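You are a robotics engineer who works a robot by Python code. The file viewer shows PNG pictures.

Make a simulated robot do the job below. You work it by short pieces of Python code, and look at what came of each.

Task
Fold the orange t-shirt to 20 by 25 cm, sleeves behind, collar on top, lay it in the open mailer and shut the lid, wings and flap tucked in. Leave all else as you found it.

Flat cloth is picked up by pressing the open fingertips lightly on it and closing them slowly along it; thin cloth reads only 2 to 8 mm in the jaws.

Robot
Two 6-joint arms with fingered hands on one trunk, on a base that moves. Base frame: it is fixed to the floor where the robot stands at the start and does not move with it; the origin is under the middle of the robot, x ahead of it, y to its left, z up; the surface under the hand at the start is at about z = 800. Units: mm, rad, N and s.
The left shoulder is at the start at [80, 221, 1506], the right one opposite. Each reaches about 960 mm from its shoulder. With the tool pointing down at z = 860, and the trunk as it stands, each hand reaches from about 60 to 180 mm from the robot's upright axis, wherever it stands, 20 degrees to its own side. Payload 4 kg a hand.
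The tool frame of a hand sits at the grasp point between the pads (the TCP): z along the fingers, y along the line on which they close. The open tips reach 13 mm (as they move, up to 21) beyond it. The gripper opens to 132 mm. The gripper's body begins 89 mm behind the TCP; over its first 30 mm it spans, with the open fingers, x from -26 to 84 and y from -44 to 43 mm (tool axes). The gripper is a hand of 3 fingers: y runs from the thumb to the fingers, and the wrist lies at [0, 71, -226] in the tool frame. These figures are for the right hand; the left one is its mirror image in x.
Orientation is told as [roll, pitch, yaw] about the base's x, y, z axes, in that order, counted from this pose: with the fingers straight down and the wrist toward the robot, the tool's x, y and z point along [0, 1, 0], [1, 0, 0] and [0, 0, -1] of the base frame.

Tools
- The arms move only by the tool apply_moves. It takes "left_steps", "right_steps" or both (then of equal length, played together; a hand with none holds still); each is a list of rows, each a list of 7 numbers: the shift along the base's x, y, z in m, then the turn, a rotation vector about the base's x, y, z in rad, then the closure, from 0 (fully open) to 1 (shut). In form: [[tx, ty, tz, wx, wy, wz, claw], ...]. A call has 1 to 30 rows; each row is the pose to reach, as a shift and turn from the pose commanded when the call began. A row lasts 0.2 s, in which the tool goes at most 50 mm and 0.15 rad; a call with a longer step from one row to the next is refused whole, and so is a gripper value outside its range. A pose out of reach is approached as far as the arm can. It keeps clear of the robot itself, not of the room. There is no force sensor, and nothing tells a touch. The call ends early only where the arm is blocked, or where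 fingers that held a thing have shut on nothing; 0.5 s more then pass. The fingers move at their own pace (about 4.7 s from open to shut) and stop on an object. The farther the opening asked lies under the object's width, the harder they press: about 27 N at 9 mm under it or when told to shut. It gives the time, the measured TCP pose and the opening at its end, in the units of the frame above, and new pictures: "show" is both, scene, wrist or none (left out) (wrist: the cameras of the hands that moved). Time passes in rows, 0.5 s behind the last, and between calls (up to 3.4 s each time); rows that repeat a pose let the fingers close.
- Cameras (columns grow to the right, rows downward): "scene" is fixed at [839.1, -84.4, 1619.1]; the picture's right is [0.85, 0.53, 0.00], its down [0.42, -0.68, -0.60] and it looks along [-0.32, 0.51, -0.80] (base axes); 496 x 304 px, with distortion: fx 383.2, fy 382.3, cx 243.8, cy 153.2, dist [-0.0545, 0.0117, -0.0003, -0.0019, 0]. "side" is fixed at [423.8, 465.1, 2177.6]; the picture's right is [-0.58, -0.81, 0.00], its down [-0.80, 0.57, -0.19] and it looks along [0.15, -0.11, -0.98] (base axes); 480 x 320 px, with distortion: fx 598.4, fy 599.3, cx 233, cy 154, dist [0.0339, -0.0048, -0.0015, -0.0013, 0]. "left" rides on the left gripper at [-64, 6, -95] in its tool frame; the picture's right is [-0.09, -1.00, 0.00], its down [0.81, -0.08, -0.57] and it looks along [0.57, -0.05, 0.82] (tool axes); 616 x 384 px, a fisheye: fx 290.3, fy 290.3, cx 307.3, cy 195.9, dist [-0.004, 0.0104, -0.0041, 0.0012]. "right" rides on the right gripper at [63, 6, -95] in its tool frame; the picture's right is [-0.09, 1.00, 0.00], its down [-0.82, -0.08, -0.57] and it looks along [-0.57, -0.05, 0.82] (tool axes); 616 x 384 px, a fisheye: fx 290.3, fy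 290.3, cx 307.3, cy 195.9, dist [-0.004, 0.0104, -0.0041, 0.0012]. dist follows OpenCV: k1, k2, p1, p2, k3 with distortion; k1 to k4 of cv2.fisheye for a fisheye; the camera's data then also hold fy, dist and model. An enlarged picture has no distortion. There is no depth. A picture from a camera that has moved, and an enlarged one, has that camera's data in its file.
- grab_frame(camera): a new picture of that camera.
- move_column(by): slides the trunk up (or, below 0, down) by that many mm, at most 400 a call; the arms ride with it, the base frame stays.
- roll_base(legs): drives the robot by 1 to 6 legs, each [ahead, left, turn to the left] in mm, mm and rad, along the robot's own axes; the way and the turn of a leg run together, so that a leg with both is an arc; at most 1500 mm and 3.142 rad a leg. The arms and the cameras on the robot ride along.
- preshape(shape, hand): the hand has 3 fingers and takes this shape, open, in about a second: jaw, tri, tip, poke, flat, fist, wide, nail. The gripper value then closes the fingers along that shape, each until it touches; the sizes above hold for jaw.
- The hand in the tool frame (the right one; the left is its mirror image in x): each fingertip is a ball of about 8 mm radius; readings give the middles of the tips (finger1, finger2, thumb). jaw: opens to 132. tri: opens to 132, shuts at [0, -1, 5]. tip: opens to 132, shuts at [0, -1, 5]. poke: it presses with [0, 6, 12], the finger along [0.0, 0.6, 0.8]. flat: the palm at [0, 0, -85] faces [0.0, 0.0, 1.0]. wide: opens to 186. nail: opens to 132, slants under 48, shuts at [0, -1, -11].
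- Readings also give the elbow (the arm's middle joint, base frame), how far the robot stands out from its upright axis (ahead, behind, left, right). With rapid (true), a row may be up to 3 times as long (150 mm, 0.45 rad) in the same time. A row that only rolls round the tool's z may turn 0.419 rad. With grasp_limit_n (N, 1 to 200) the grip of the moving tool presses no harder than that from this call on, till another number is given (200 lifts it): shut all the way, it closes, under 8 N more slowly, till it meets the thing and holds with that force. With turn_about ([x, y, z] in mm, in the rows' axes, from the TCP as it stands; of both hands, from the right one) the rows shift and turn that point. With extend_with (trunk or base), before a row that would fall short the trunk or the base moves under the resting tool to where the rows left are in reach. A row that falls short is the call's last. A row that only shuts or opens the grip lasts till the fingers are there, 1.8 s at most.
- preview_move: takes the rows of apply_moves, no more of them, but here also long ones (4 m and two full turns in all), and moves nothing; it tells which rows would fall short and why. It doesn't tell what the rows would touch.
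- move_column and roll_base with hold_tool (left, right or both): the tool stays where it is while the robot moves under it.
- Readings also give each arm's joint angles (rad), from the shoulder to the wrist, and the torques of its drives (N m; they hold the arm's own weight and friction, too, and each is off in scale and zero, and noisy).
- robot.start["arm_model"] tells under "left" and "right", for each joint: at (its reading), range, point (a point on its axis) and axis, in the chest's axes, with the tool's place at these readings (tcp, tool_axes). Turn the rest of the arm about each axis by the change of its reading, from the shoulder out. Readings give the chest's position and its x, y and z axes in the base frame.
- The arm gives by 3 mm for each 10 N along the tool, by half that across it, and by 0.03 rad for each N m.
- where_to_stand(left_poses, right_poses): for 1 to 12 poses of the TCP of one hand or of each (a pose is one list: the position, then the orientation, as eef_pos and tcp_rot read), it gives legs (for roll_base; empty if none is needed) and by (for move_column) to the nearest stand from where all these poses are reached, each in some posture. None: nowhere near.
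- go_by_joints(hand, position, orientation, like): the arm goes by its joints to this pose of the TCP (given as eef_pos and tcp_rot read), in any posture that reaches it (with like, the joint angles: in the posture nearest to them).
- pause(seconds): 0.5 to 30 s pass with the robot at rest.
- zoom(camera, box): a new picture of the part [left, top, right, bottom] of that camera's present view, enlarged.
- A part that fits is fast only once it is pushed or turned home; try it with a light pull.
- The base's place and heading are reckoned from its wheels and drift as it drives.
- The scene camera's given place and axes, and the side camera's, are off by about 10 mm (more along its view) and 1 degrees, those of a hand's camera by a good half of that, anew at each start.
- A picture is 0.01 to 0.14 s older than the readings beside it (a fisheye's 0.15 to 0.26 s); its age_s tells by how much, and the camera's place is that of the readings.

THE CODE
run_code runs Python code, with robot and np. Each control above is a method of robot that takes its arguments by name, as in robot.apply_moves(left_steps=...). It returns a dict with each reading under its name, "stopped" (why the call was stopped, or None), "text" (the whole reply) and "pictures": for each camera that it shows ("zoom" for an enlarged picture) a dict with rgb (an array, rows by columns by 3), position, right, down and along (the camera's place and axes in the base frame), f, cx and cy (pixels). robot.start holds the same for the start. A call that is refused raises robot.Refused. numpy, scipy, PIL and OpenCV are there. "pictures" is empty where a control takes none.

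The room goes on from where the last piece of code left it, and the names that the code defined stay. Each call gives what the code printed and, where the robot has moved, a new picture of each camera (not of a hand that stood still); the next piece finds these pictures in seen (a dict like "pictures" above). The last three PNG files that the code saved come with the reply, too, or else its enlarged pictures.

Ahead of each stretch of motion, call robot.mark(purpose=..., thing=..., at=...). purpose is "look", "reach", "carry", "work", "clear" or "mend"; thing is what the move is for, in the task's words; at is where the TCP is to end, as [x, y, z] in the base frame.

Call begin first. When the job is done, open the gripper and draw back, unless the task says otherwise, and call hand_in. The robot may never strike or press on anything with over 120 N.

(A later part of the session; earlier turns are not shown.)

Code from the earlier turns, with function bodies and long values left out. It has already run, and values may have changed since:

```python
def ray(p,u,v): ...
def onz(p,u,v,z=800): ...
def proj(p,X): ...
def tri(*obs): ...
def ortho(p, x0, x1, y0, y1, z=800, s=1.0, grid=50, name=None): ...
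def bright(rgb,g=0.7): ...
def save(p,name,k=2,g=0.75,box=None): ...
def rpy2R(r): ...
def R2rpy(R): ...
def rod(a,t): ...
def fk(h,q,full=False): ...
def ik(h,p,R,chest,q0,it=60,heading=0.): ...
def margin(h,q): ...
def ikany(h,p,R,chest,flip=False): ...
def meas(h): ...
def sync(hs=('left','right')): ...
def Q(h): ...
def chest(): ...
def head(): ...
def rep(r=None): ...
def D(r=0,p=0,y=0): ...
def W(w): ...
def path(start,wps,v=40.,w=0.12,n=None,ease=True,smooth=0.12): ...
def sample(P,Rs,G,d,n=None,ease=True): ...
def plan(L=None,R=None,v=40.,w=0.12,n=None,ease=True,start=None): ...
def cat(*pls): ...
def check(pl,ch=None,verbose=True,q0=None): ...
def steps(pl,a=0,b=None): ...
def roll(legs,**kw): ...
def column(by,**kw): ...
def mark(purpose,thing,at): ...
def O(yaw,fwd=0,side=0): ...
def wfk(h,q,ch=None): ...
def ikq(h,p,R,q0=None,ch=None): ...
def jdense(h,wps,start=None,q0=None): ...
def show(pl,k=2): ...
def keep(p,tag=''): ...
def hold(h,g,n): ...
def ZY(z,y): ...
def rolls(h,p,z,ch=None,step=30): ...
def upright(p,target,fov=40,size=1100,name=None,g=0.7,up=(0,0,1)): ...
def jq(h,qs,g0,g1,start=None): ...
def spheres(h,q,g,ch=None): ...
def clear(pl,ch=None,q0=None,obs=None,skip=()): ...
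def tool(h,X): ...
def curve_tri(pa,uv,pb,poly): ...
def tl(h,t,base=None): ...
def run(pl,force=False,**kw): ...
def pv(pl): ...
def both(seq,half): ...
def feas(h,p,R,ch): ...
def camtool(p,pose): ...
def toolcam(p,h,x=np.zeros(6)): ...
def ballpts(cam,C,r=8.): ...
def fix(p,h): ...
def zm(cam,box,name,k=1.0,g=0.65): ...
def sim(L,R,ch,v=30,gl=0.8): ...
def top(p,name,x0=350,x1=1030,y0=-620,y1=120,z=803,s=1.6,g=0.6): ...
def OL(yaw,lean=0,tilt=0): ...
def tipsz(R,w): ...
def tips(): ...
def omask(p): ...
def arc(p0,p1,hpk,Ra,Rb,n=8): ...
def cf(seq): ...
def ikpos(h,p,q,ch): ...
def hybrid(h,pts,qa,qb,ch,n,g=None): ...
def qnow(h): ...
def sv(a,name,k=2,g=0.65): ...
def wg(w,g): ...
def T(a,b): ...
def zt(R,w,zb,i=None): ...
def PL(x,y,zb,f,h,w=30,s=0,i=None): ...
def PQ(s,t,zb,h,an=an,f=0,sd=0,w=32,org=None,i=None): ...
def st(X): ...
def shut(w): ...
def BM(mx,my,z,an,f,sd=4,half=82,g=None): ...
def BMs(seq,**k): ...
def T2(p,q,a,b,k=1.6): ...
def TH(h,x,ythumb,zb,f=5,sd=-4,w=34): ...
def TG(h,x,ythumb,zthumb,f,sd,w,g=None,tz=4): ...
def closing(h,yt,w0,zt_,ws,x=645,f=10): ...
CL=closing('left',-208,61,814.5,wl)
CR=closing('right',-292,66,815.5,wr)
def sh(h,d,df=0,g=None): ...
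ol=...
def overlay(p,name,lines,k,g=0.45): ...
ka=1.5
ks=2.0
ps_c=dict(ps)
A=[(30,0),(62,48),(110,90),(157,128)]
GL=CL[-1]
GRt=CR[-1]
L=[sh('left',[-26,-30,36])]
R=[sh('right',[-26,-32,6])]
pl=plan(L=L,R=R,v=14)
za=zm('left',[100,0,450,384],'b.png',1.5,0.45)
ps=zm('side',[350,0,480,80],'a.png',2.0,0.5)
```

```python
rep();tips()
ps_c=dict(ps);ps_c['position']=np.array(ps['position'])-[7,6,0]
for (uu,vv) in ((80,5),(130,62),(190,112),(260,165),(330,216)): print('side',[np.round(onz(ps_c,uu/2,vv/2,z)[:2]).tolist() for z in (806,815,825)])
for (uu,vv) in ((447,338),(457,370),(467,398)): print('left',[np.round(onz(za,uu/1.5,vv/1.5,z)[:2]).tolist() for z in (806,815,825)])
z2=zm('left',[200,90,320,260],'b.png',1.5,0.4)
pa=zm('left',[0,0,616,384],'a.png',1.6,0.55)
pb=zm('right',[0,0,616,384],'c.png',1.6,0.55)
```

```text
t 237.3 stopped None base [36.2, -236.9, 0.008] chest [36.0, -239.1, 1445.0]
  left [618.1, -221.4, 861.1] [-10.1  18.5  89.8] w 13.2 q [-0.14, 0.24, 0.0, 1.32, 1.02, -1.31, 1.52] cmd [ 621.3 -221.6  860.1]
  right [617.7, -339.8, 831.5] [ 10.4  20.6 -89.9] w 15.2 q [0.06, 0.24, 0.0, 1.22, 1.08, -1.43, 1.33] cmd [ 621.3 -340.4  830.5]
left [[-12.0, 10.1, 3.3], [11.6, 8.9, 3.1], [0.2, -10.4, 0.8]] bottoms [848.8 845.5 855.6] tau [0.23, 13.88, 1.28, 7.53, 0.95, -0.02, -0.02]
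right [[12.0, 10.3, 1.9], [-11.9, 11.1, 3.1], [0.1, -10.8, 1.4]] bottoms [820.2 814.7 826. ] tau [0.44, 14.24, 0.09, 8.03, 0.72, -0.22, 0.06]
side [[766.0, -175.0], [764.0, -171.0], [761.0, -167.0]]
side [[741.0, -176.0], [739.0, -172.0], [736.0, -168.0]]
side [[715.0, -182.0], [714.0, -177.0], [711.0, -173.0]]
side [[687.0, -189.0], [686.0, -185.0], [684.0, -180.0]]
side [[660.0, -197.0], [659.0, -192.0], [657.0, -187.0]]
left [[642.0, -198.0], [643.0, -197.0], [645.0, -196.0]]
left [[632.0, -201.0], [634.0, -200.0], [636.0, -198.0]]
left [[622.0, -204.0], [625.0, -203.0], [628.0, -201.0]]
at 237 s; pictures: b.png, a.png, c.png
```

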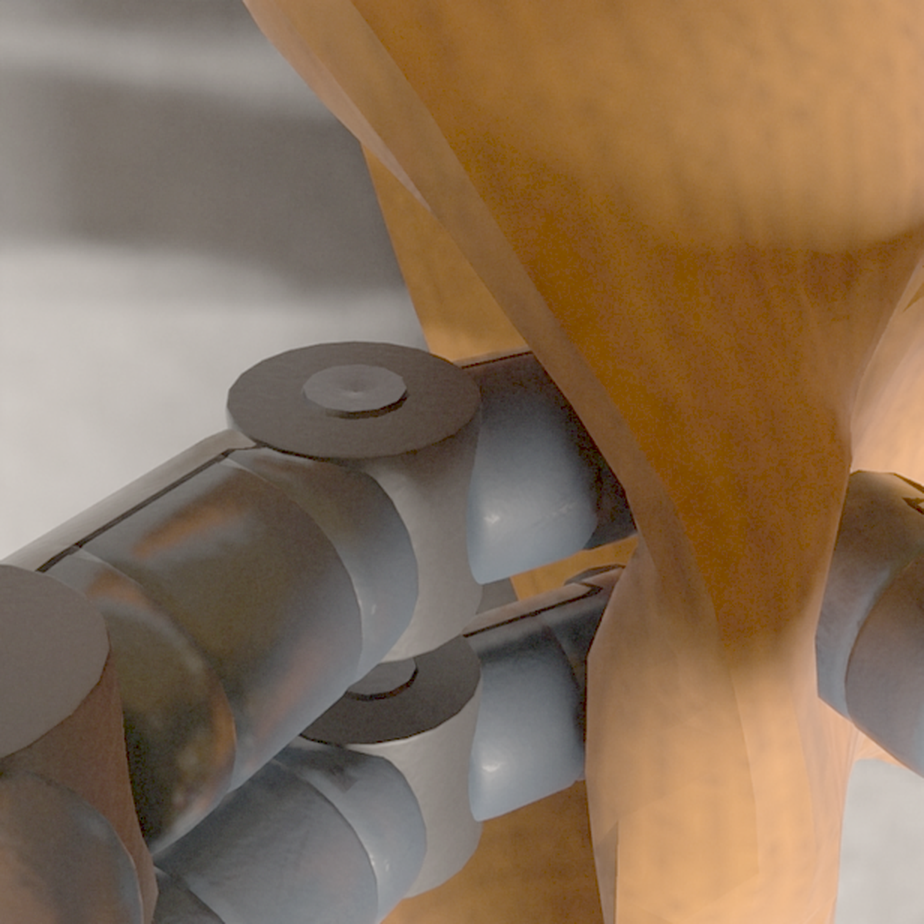

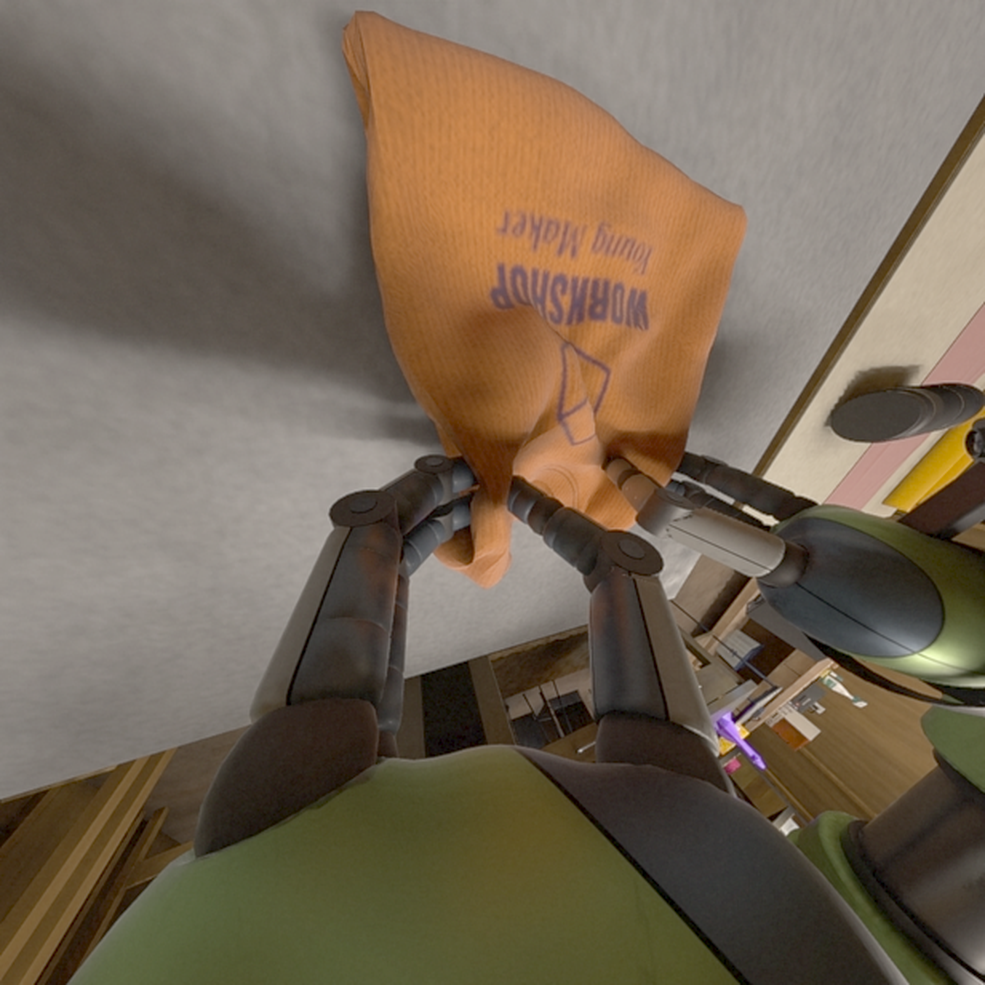

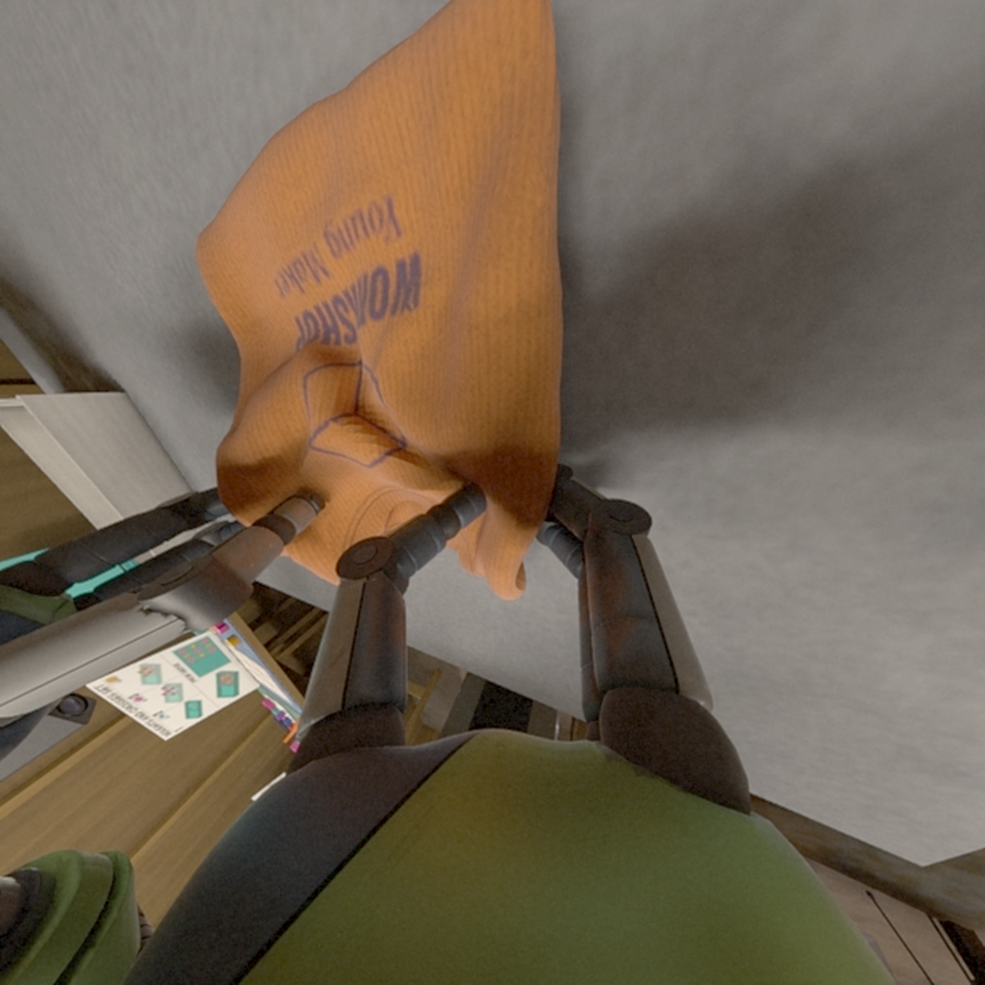

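```python
def pinL(w,zf,zt_=814.5,f=6,x=619,yt=-250,g=None):
    ww=max(w,14);sd=np.degrees(np.arcsin((zt_-zf-2.5)/(ww+17)))
    p,R_,gg=TG('left',x,yt,zt_,f,sd,ww,g=(W(w) if w>0 else 1.0) if g is None else g);return (np.array(p,float),R_,gg)
p1=plan(L=[pinL(14,803,816,8,g=1.0)],n=4)
op=[pinL(w,zf,zt_) for w,zf,zt_ in ((14,804,815.5),(20,805,815),(26,806,814.5),(32,806,814.5),(38,806,814.5),(44,805,814.5),(50,803,814.5),(50,799.5,814.5),(50,797.5,814.5))]
cl=[pinL(w,797.5) for w in list(np.linspace(46,14,9))+[8,2,0,0]]
pl={'left':p1['left']+op+cl}
print([np.round(c[0]).tolist() for c in pl['left'][::3]]);check(pl);clear(pl)
mark('mend','orange t-shirt: regrip the left side with the hem',cl[-1][0])
r=run(pl);tips()
za=zm('left',[100,0,450,384],'b.png',1.5,0.45)
ps=zm('side',[350,0,480,80],'a.png',2.0,0.5)
```

```text
[[621.0, -225.0, 851.0], [621.0, -234.0, 822.0], [622.0, -228.0, 823.0], [622.0, -219.0, 823.0], [622.0, -216.0, 819.0], [622.0, -222.0, 819.0], [622.0, -228.0, 819.0], [622.0, -234.0, 819.0], [622.0, -234.0, 819.0]]
left 26 rows bad [] min margin 0.70 (21, 4) max dq 0.10 q [-0.1, 0.36, 0.95, 1.24, -1.31, 1.29]
clear {('left', 'table'): (-2, 20, 'tip')} arms (27, 6, 'fing', 'fing')
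t 242.9 stopped None base [36.2, -236.9, 0.008] chest [35.9, -239.0, 1445.1]
  left [618.7, -233.5, 820.2] [-6.2 27.6 89.9] w 12.5 q [-0.11, 0.34, 0.0, 1.0, 1.23, -1.31, 1.31] cmd [ 621.6 -234.   818.5]
  right [617.6, -339.8, 831.7] [ 10.4  20.6 -89.9] w 15.2 q [0.06, 0.24, 0.0, 1.22, 1.08, -1.43, 1.33] cmd [ 621.3 -340.4  830.5]
left [[-12.5, 10.3, 3.3], [11.6, 10.4, 2.9], [0.5, -11.0, 2.0]] bottoms [805.7 803.7 815.5] tau [-0.06, 14.11, 1.77, 6.42, 0.86, -0.23, -0.06]
right [[12.0, 10.3, 1.9], [-11.9, 11.1, 3.1], [0.1, -10.8, 1.4]] bottoms [820.4 814.9 826.2] tau [-0.34, 13.99, -0.77, 8.08, 0.87, -0.08, 0.12]
at 243 s; pictures: scene, left, side, b.png, a.png
```

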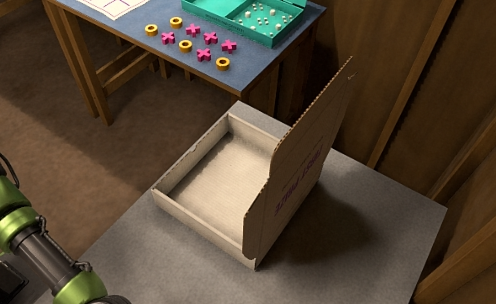

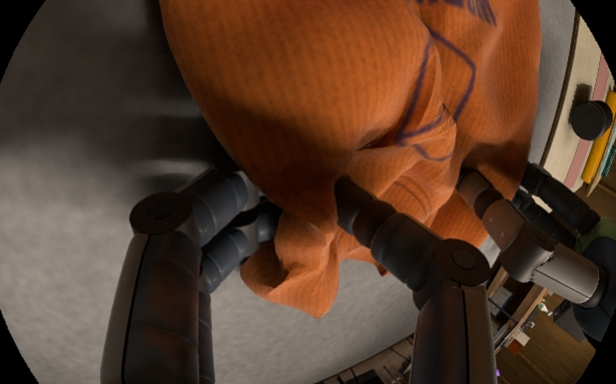

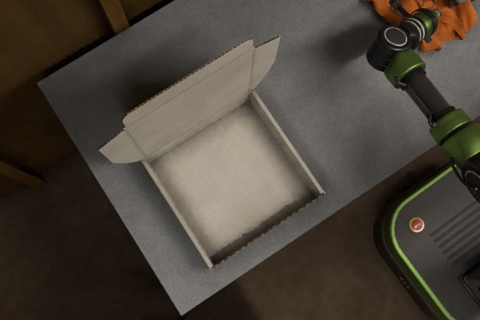

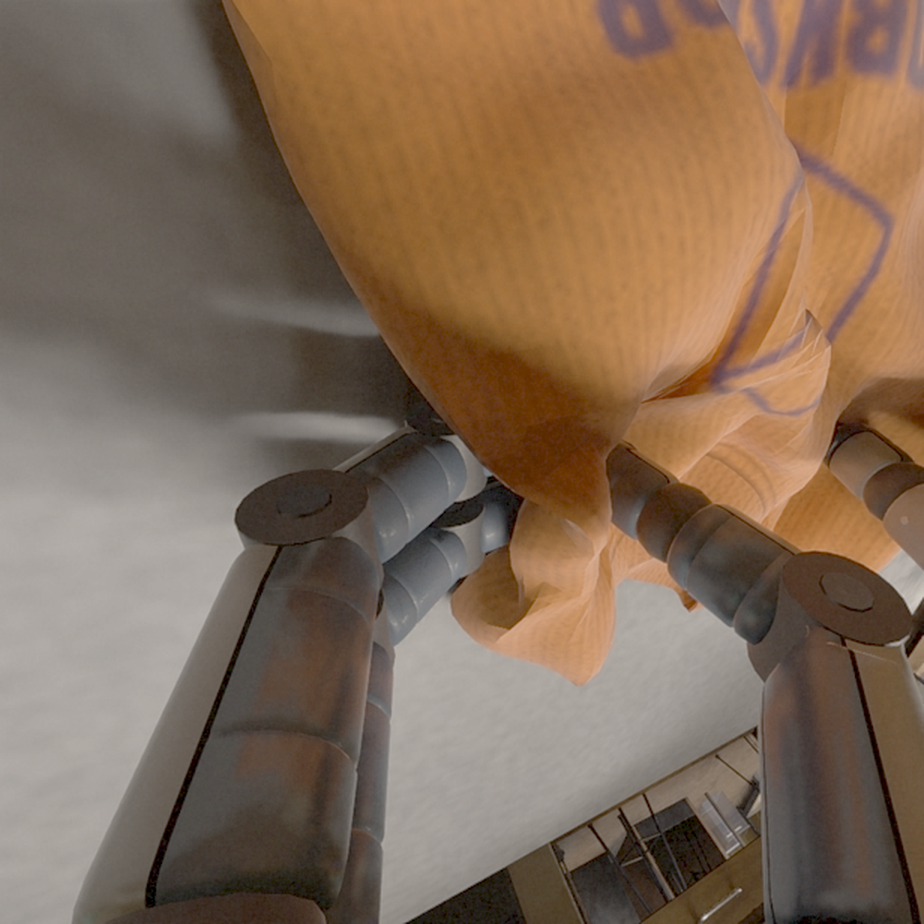

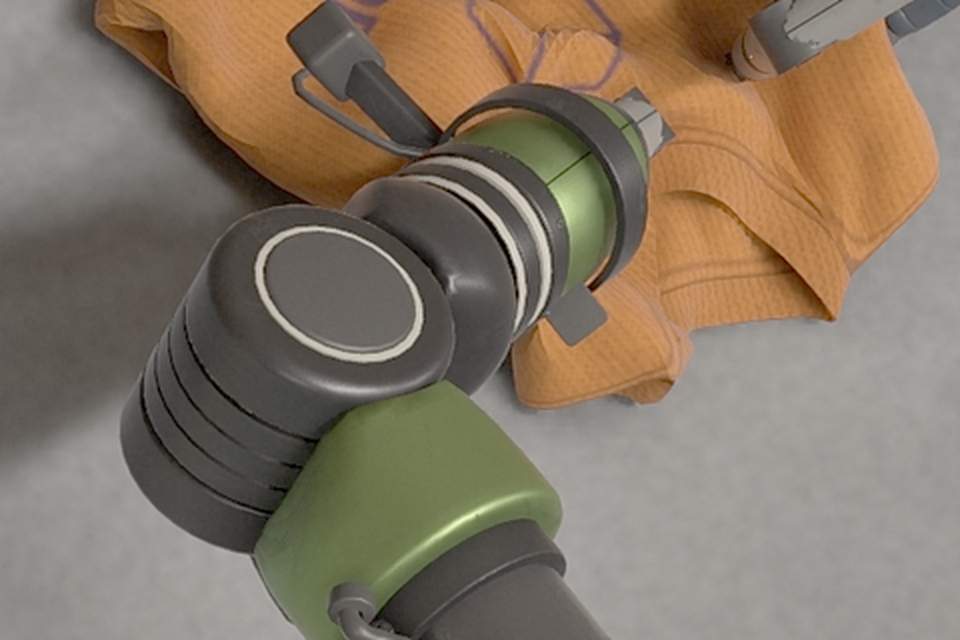

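```python
def HH(mx,my,z,f,sdl=20,sdr=20,half=54,an=0,g=None,dz=0):
    a=np.radians(an);v=np.array([-np.sin(a),np.cos(a)]);m=np.array([mx,my],float);Rz=rod([0,0,1],a)
    return ([*(m+half*v),z+dz],Rz@O(90,f,-sdl),g),([*(m-half*v),z],Rz@O(-90,f,sdr),g)
def HHs(seq,**k):
    o=[HH(*s,**k) for s in seq];return [a for a,b in o],[b for a,b in o]
L,R=HHs([(626,-286,865,10,24,20),(642,-280,928,15,21,20)])
pl=plan(L=L,R=R,v=20);check(pl);clear(pl)
mark('carry','orange t-shirt: lift it by the collar end',L[-1][0])
r=run(pl)
za=zm('left',[100,0,450,384],'b.png',1.5,0.45)
zb=zm('right',[170,0,520,384],'c.png',1.5,0.45)
ps=zm('side',[350,0,480,80],'a.png',2.0,0.5)
```

```text
left 8 rows bad [] min margin 0.68 (7, 4) max dq 0.11 q [-0.14, 0.26, 1.46, 1.03, -1.33, 1.6]
right 8 rows bad [] min margin 0.53 (7, 4) max dq 0.06 q [0.04, 0.24, 1.5, 1.05, -1.48, 1.53]
clear {('left', 'table'): (8, 0, 'tip'), ('right', 'table'): (18, 0, 'tip')} arms (34, 7, 'fing', 'fing')
t 245.0 stopped None base [36.2, -236.9, 0.008] chest [35.9, -239.2, 1445.0]
  left [639.2, -226.3, 928.9] [-15.2  20.6  90.1] w 12.5 q [-0.14, 0.24, 0.0, 1.49, 1.02, -1.33, 1.61] cmd [ 642. -226.  928.]
  right [638.4, -333.3, 929.3] [ 14.8  20.1 -90. ] w 15.2 q [0.04, 0.23, 0.0, 1.52, 1.05, -1.49, 1.54] cmd [ 642. -334.  928.]
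at 245 s; pictures: scene, right, left, side, b.png, c.png, a.png
```

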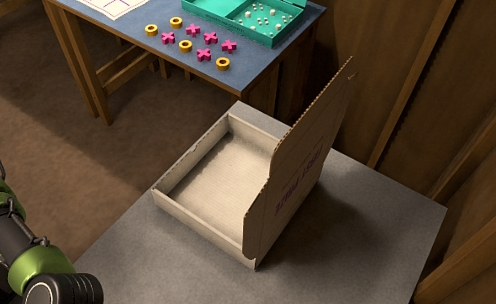

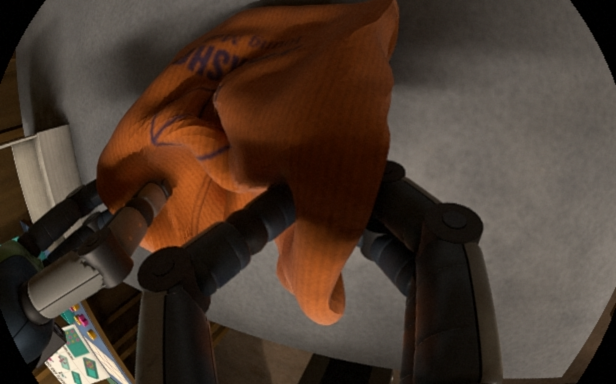

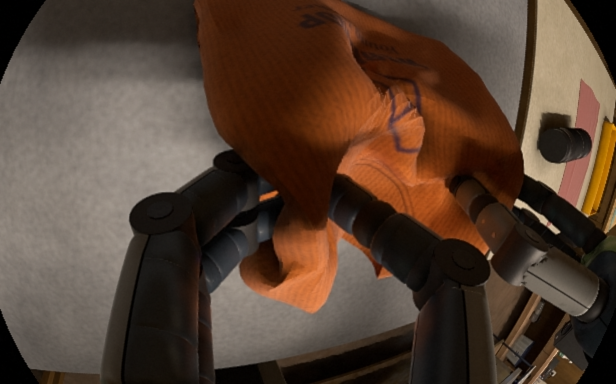

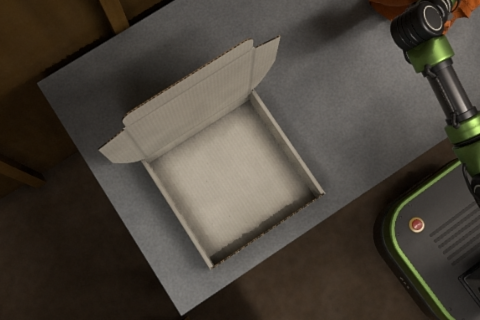

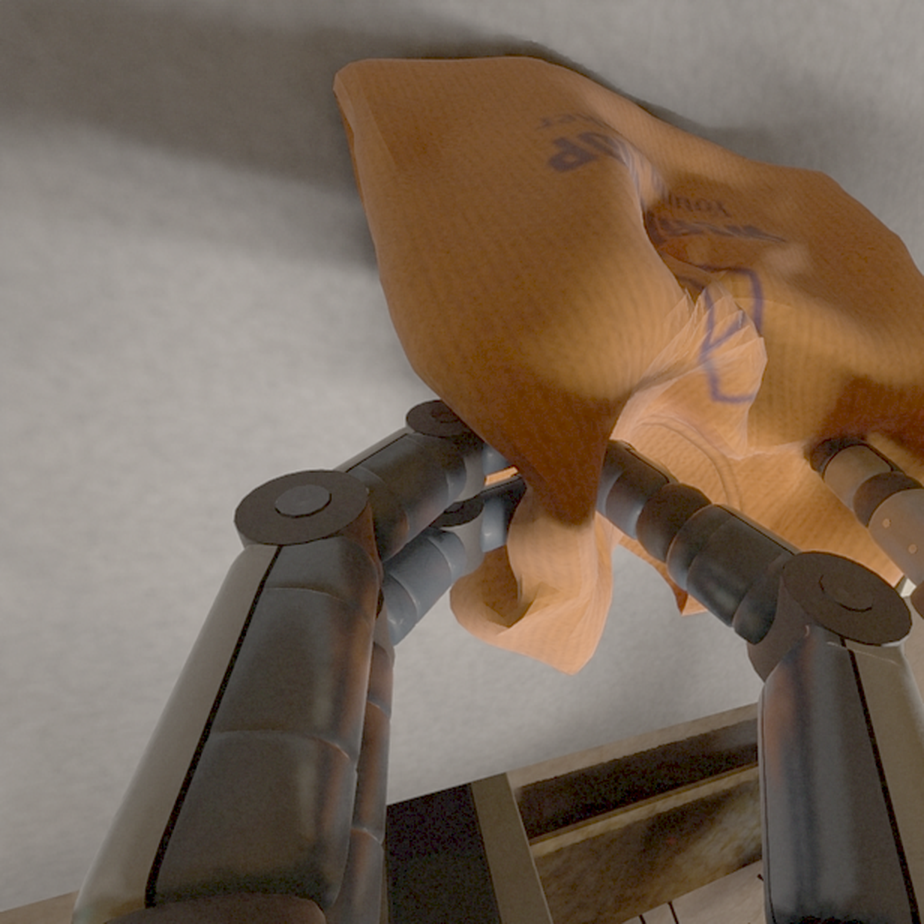

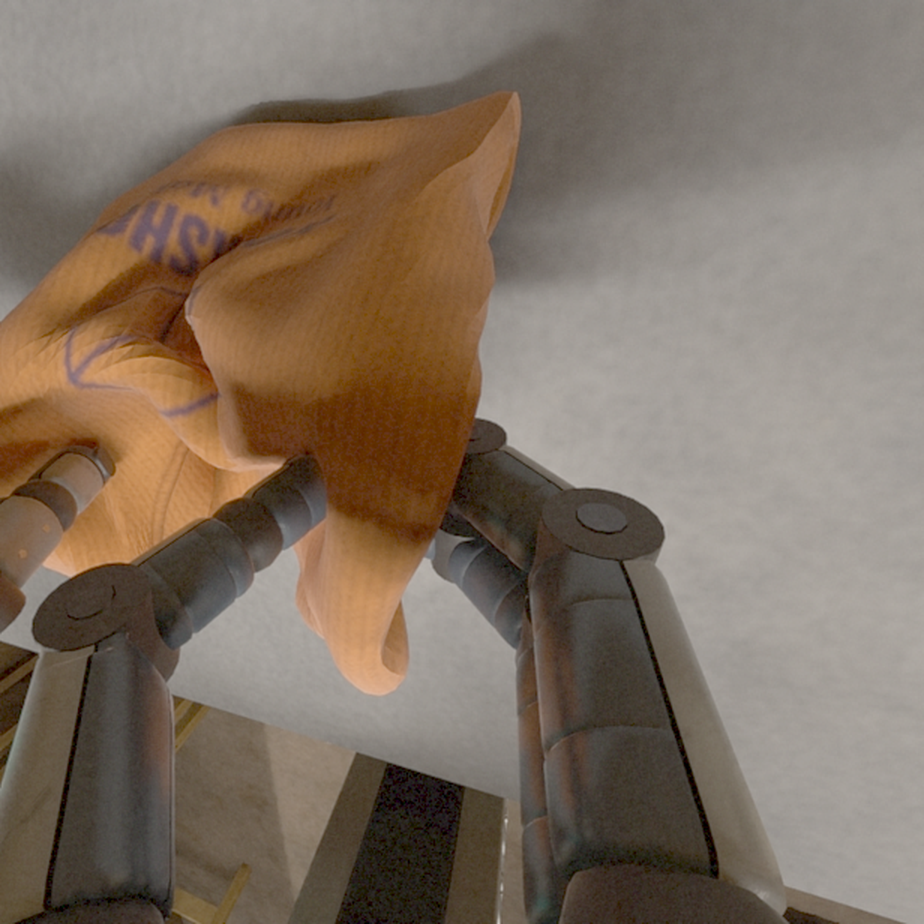

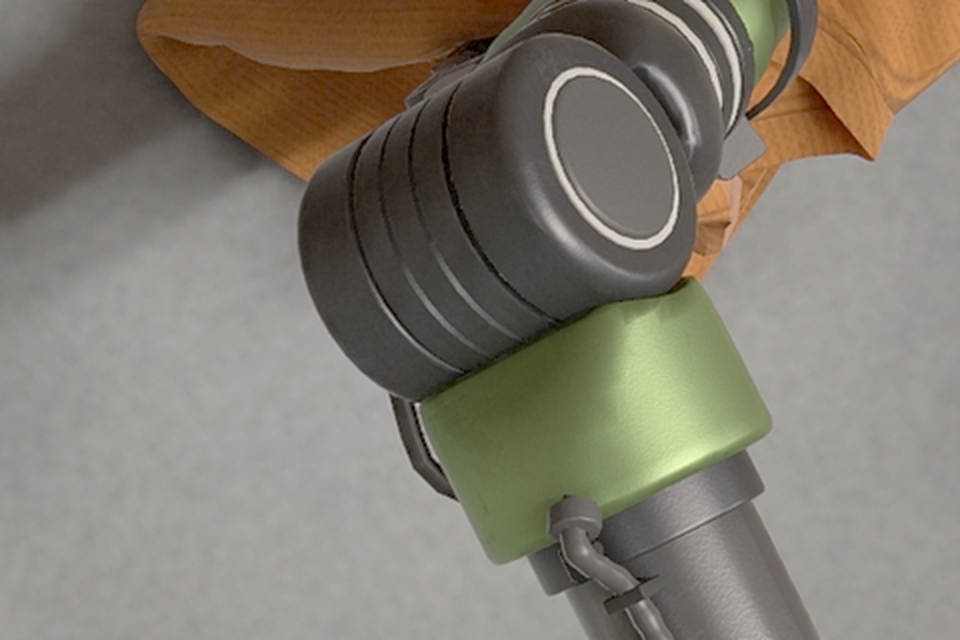

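```python
ps_c=dict(ps);ps_c['position']=np.array(ps['position'])-[7,6,0]
for (uu,vv) in ((137,30),(175,85),(205,116),(260,150),(305,181)): print('side edge',[np.round(onz(ps_c,uu/2,vv/2,z)[:2]).tolist() for z in (806,820,835)])
for (uu,vv) in ((700,278),(775,172)): print('side hem',[np.round(onz(ps_c,uu/2,vv/2,z)[:2]).tolist() for z in (806,840,880)])
print('fold L',[np.round(onz(za,338/1.5,75/1.5,z)).tolist() for z in (810,825)],'fold R',[np.round(onz(zb,517/1.5,93/1.5,z)).tolist() for z in (810,825)])
print('pinch in side cam',proj(ps_c,meas('left')[0])*2,proj(ps_c,meas('right')[0])*2)
z1=zm('side',[385,0,470,62],'a.png',2.0,0.45)
z2=zm('left',[220,150,320,250],'b.png',1.4,0.4)
```

```text
side edge [[748.0, -185.0], [745.0, -179.0], [741.0, -172.0]]
side edge [[726.0, -183.0], [723.0, -177.0], [719.0, -170.0]]
side edge [[711.0, -185.0], [708.0, -178.0], [705.0, -171.0]]
side edge [[692.0, -192.0], [689.0, -185.0], [686.0, -178.0]]
side edge [[675.0, -197.0], [672.0, -191.0], [669.0, -184.0]]
side hem [[573.0, -281.0], [569.0, -263.0], [565.0, -241.0]]
side hem [[587.0, -325.0], [583.0, -305.0], [578.0, -283.0]]
fold L [[748.0, -176.0, 810.0], [743.0, -176.0, 825.0]] fold R [[752.0, -368.0, 810.0], [747.0, -369.0, 825.0]]
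pinch in side cam [[559.8  53. ]] [[ 836.9 -137.6]]
at 245 s; pictures: a.png, b.png
```

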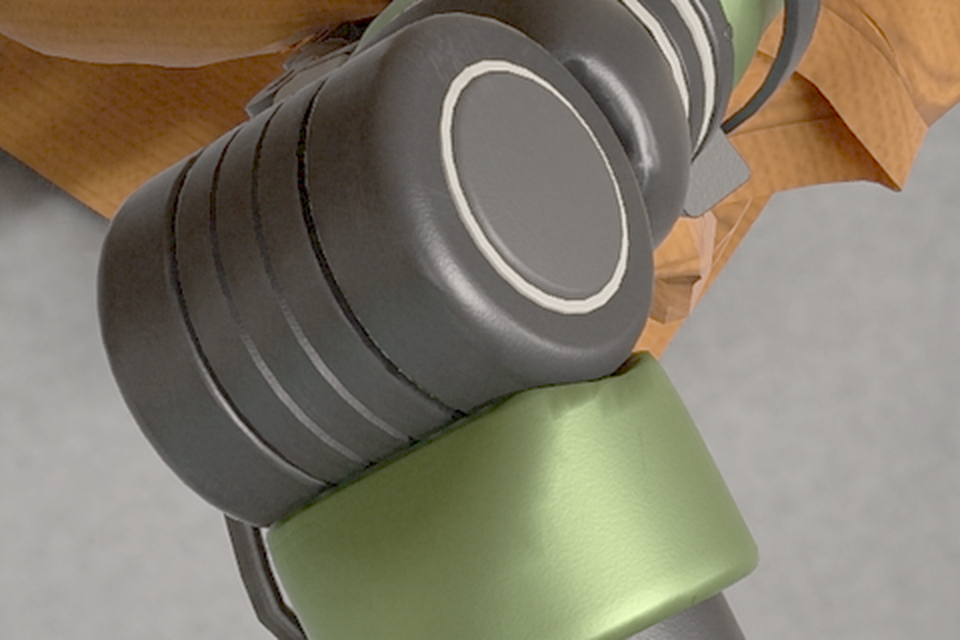

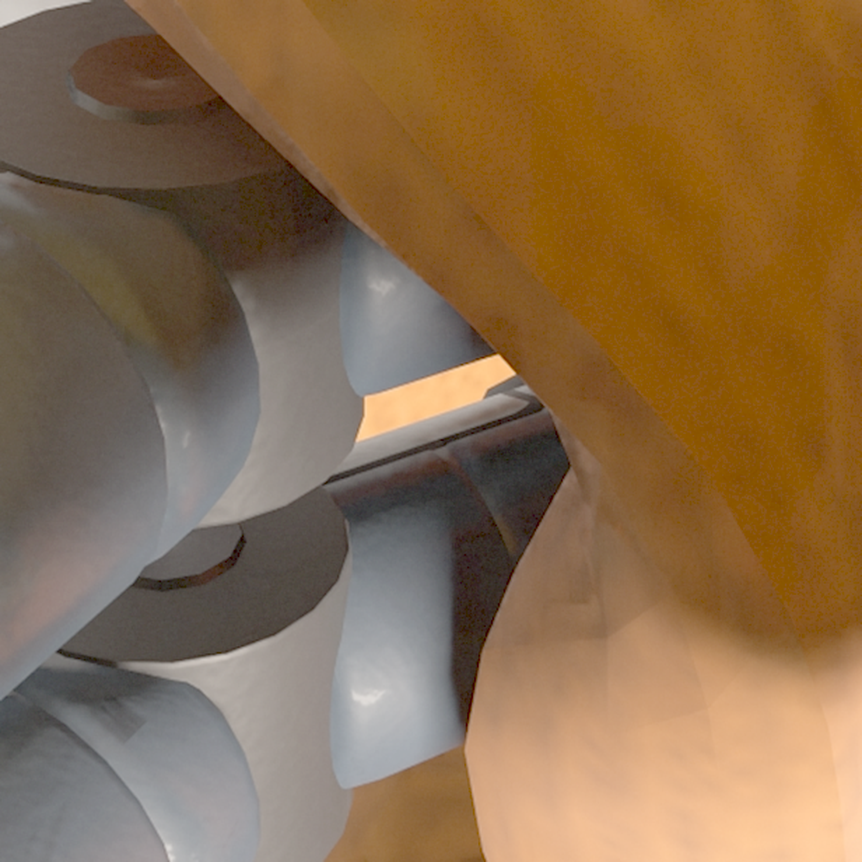

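```python
L=[([615,-243,893],O(90,11,-20),None),([593,-257,858],O(90,7,-18),None)]
R=[([615,-353,882],O(-90,12,20),None),([593,-369,826],O(-90,10,20),None)]
pl=plan(L=L,R=R,v=20);check(pl);clear(pl)
mark('mend','orange t-shirt: set down with the lower half flat',R[-1][0])
r=run(pl);tips()
za=zm('left',[100,0,450,384],'b.png',1.5,0.45)
z2=zm('left',[200,90,320,260],'c.png',1.5,0.4)
ps=zm('side',[380,0,480,80],'a.png',2.0,0.5)
```

```text
left 8 rows bad [] min margin 0.68 (0, 4) max dq 0.04 q [-0.23, 0.23, 1.33, 1.0, -1.29, 1.6]
right 8 rows bad [] min margin 0.51 (3, 4) max dq 0.04 q [0.12, 0.18, 1.28, 1.06, -1.49, 1.31]
clear {('left', 'table'): (41, 7, 'tip'), ('right', 'table'): (9, 7, 'tip')} arms (35, 0, 'fing', 'fing')
t 247.4 stopped None base [36.2, -236.9, 0.008] chest [35.7, -239.3, 1445.1]
  left [590.1, -257.2, 859.8] [-7.5 18.1 89.9] w 12.5 q [-0.23, 0.21, 0.0, 1.37, 0.99, -1.28, 1.61] cmd [ 593. -257.  858.]
  right [589.9, -368.5, 827.8] [ 10.2  19.7 -90.2] w 15.2 q [0.12, 0.17, 0.0, 1.32, 1.06, -1.49, 1.32] cmd [ 593. -369.  826.]
left [[-11.9, 8.5, 4.1], [12.6, 9.9, 4.1], [-0.4, -11.3, 1.2]] bottoms [846.8 843.3 854.2] tau [-0.17, 12.54, 1.61, 6.79, 0.79, 0.2, -0.1]
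right [[12.0, 10.3, 1.9], [-11.9, 11.1, 3.1], [0.1, -10.8, 1.4]] bottoms [816.6 811.2 822.2] tau [0.03, 12.58, 0.48, 8.19, 0.53, -0.13, 0.06]
at 247 s; pictures: scene, right, left, side, b.png, c.png, a.png
```

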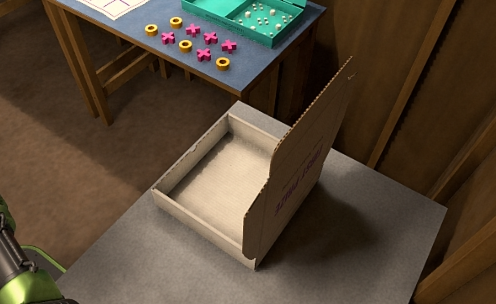

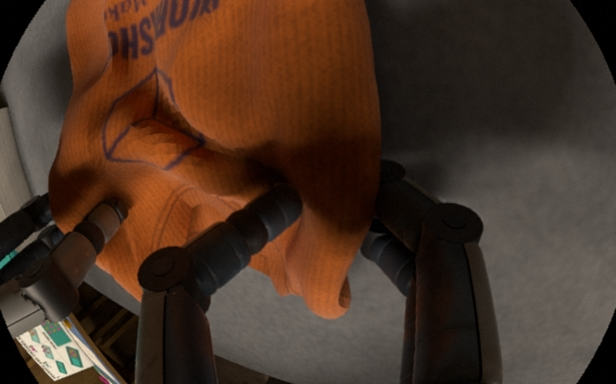

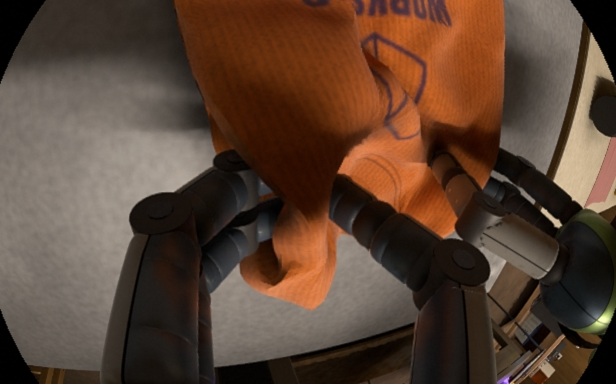

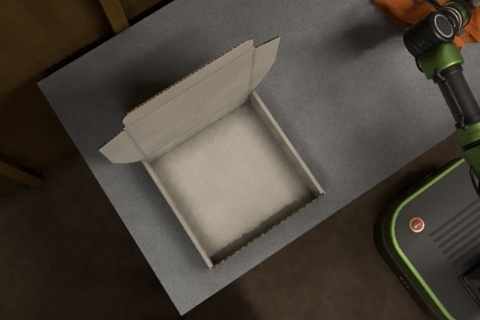

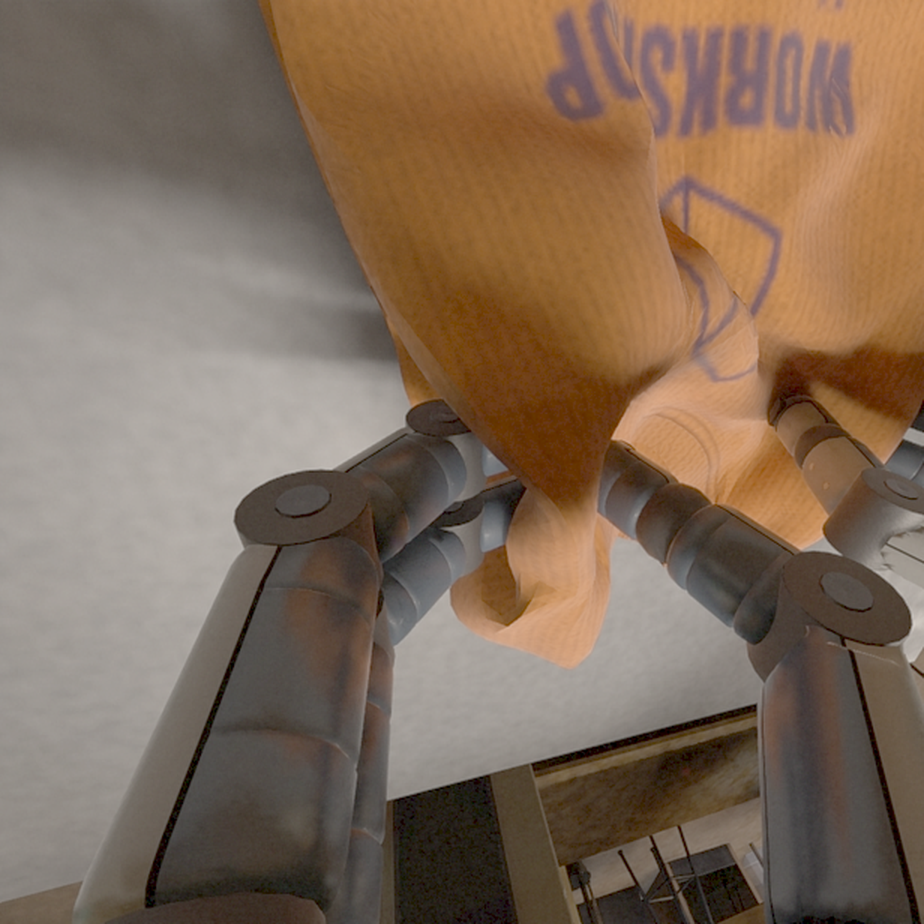

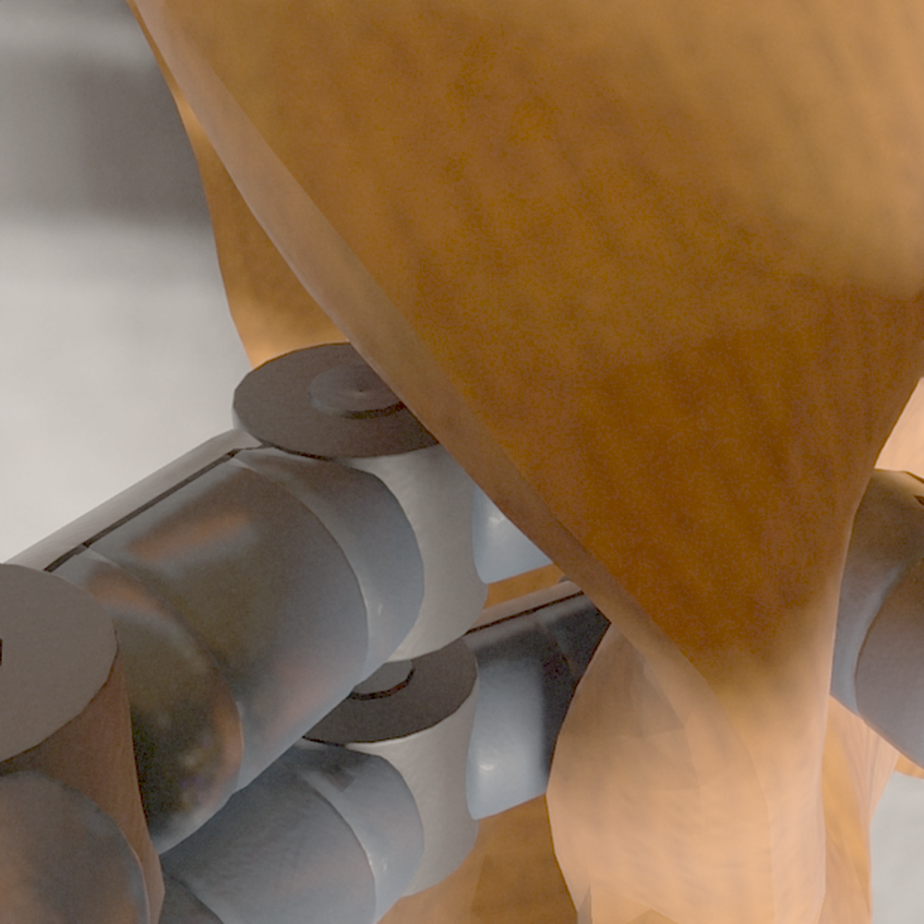

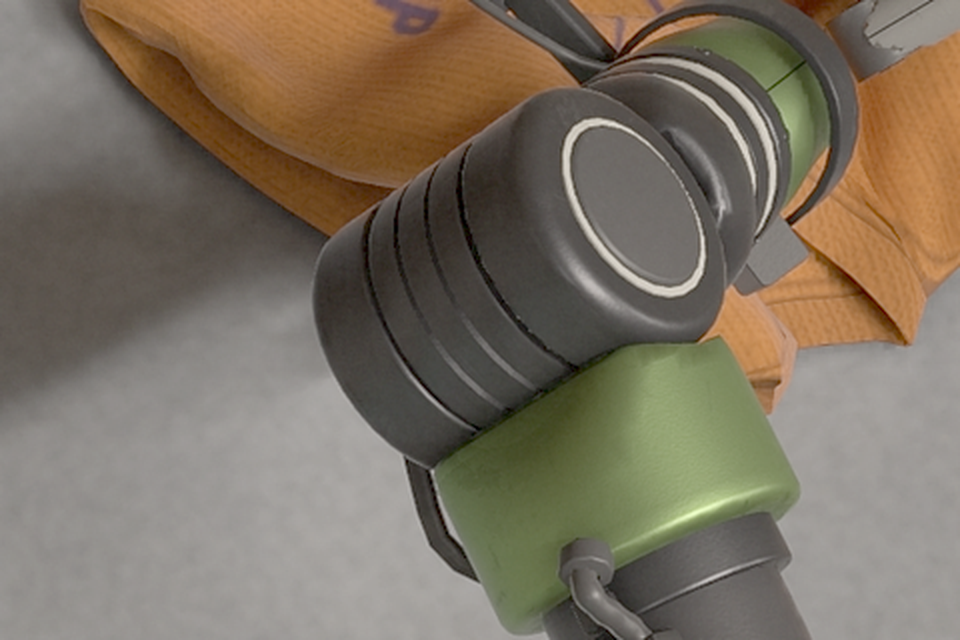

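```python
for (uu,vv) in ((380,300),(395,340),(402,380),(411,402)): print('left',[np.round(onz(za,uu/1.5,vv/1.5,z)[:2]).tolist() for z in (806,815,825)])
print('between fingers',np.round(onz(z2,500/1.5,595/1.5,807)),np.round(onz(z2,550/1.5,577/1.5,807)))
ps_c=dict(ps);ps_c['position']=np.array(ps['position'])-[7,6,0]
for (uu,vv) in ((82,15),(135,88),(230,170),(330,238)): print('side edge',[np.round(onz(ps_c,uu/2,vv/2,z)[:2]).tolist() for z in (806,815,825)])
p,R_=meas('left');print('thumb',p+R_@np.array([0,-11.3,1.2]));p,R_=meas('right');print('thumbR',p+R_@np.array([0,-10.8,1.4]))
```

```text
left [[622.0, -215.0], [624.0, -215.0], [625.0, -215.0]]
left [[611.0, -218.0], [613.0, -218.0], [615.0, -218.0]]
left [[599.0, -219.0], [602.0, -219.0], [605.0, -219.0]]
left [[592.0, -222.0], [595.0, -221.0], [598.0, -221.0]]
between fingers [ 562. -248.  807.] [ 564. -254.  807.]
side edge [[738.0, -195.0], [736.0, -191.0], [734.0, -186.0]]
side edge [[710.0, -193.0], [708.0, -189.0], [706.0, -184.0]]
side edge [[672.0, -200.0], [671.0, -196.0], [669.0, -191.0]]
side edge [[637.0, -211.0], [636.0, -207.0], [634.0, -202.0]]
thumb [ 590.2 -268.3  862.2]
thumbR [ 590.2 -357.9  830.1]
at 247 s; pictures: none, as the robot has not moved
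```

```python
def pinL(w,zf,zt_=807,f=5,x=591,yt=-272,g=None):
    ww=max(w,14);sd=np.degrees(np.arcsin((zt_-zf-2.3)/(ww+17)))
    p,R_,gg=TG('left',x,yt,zt_,f,sd,ww,g=(W(w) if w>0 else 1.0) if g is None else g);return (np.array(p,float),R_,gg)
p1=plan(L=[pinL(14,804,815,6,g=1.0)],n=4)
op=[pinL(w,zf,zt_) for w,zf,zt_ in ((16,805,814),(22,806,813),(28,806,812),(34,806,811),(40,806,810),(46,805,809),(52,803,808),(52,799,807),(52,796,807))]
pl={'left':p1['left']+op};check(pl);clear(pl)
mark('mend','orange t-shirt: regrip the left side with the hem',op[-1][0])
r=run(pl);tips()
za=zm('left',[100,0,450,384],'b.png',1.5,0.45)
```

```text
left 13 rows bad [] min margin 0.73 (0, 4) max dq 0.10 q [-0.26, 0.28, 1.2, 0.82, -1.26, 1.62]
clear {('left', 'table'): (-4, 12, 'tip')} arms (30, 5, 'fing', 'fing')
t 250.5 stopped None base [36.2, -236.9, 0.008] chest [34.4, -239.3, 1445.2]
  left [591.1, -237.3, 819.8] [-5.3  7.1 90.1] w 53.1 q [-0.26, 0.26, 0.0, 1.25, 0.81, -1.27, 1.65] cmd [ 593.7 -236.8  814.5]
  right [589.4, -368.6, 827.9] [ 10.2  19.7 -90.3] w 15.2 q [0.12, 0.17, 0.0, 1.32, 1.06, -1.49, 1.32] cmd [ 593. -369.  826.]
left [[-12.1, 33.3, 5.2], [11.8, 33.9, 5.5], [-1.0, -36.5, 3.6]] bottoms [803.6 801.1 812.8] tau [1.24, 10.94, 1.48, 4.26, -0.08, 0.27, -0.28]
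right [[12.0, 10.3, 1.9], [-11.9, 11.1, 3.1], [0.1, -10.8, 1.4]] bottoms [816.7 811.3 822.3] tau [-0.15, 12.97, 0.19, 8.32, 0.71, -0.16, 0.04]
at 251 s; pictures: scene, left, side, b.png
```

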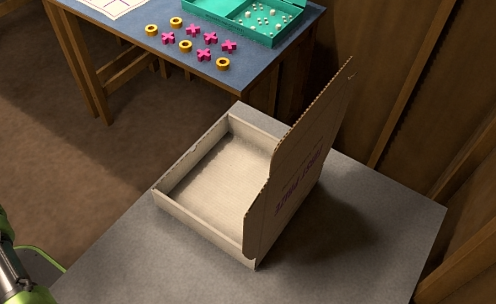

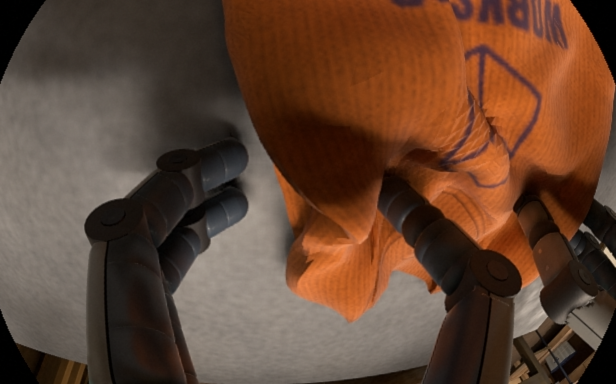

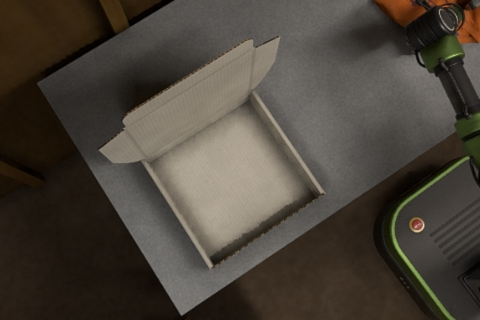

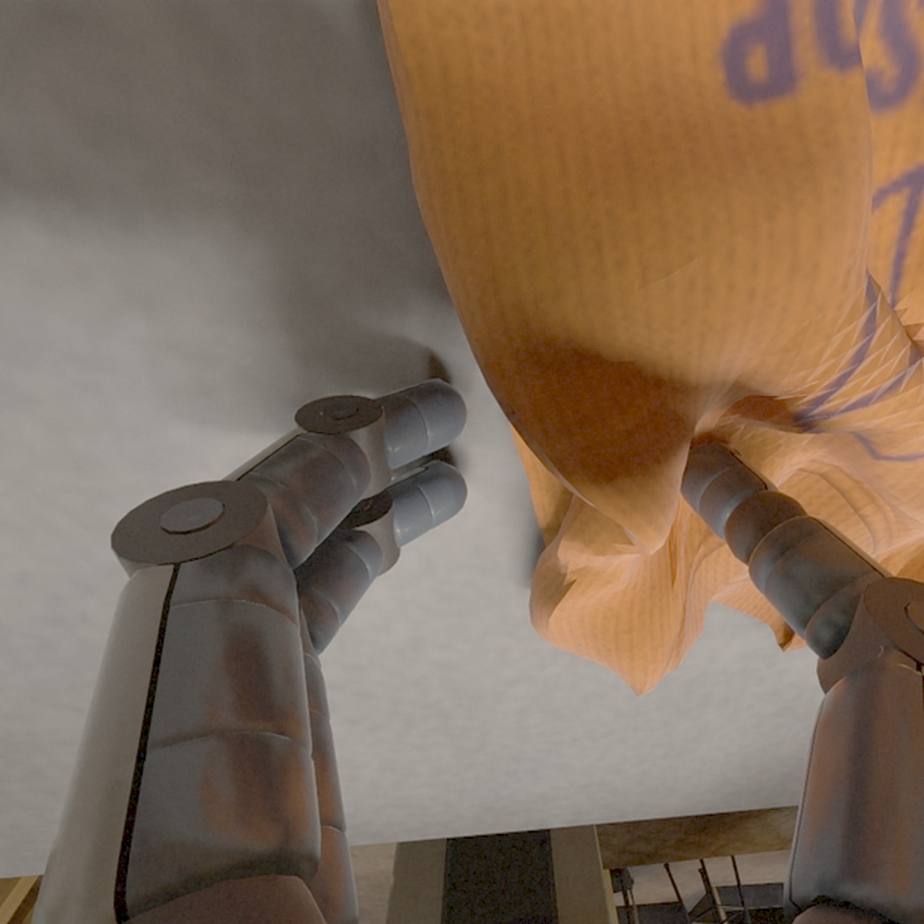

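```python
cl=[pinL(w,795.5,804.5) for w in [52]+list(np.linspace(48,14,10))]+[pinL(w,796.5,806) for w in (8,2)]+[pinL(0,798,808),pinL(0,799,809)]
pl={'left':cl};check(pl);clear(pl)
r=run(pl);tips()
za=zm('left',[100,0,450,384],'b.png',1.5,0.45)
```

```text
left 15 rows bad [] min margin 0.75 (0, 4) max dq 0.06 q [-0.24, 0.29, 1.16, 0.96, -1.24, 1.55]
clear {('left', 'table'): (-4, 10, 'tip')} arms (34, 10, 'fing', 'fing')
t 254.4 stopped None base [36.2, -236.9, 0.008] chest [35.4, -239.2, 1445.0]
  left [590.8, -255.8, 818.7] [-5.1 14.  90.3] w 14.9 q [-0.25, 0.26, 0.0, 1.21, 0.94, -1.24, 1.58] cmd [ 593.7 -255.5  816.9]
  right [589.7, -368.5, 827.7] [ 10.2  19.7 -90.3] w 15.2 q [0.12, 0.17, 0.0, 1.32, 1.06, -1.49, 1.32] cmd [ 593. -369.  826.]
left [[-11.9, 11.2, 2.9], [12.1, 11.4, 2.4], [-0.2, -8.6, 0.7]] bottoms [806.2 804.6 812.1] tau [0.35, 12.4, 1.17, 5.99, 0.64, -0.06, -0.02]
right [[12.0, 10.3, 1.9], [-11.9, 11.1, 3.1], [0.1, -10.8, 1.4]] bottoms [816.5 811.1 822.1] tau [-0.46, 13.11, 0.55, 7.5, 0.62, -0.16, 0.1]
at 255 s; pictures: scene, left, side, b.png
```

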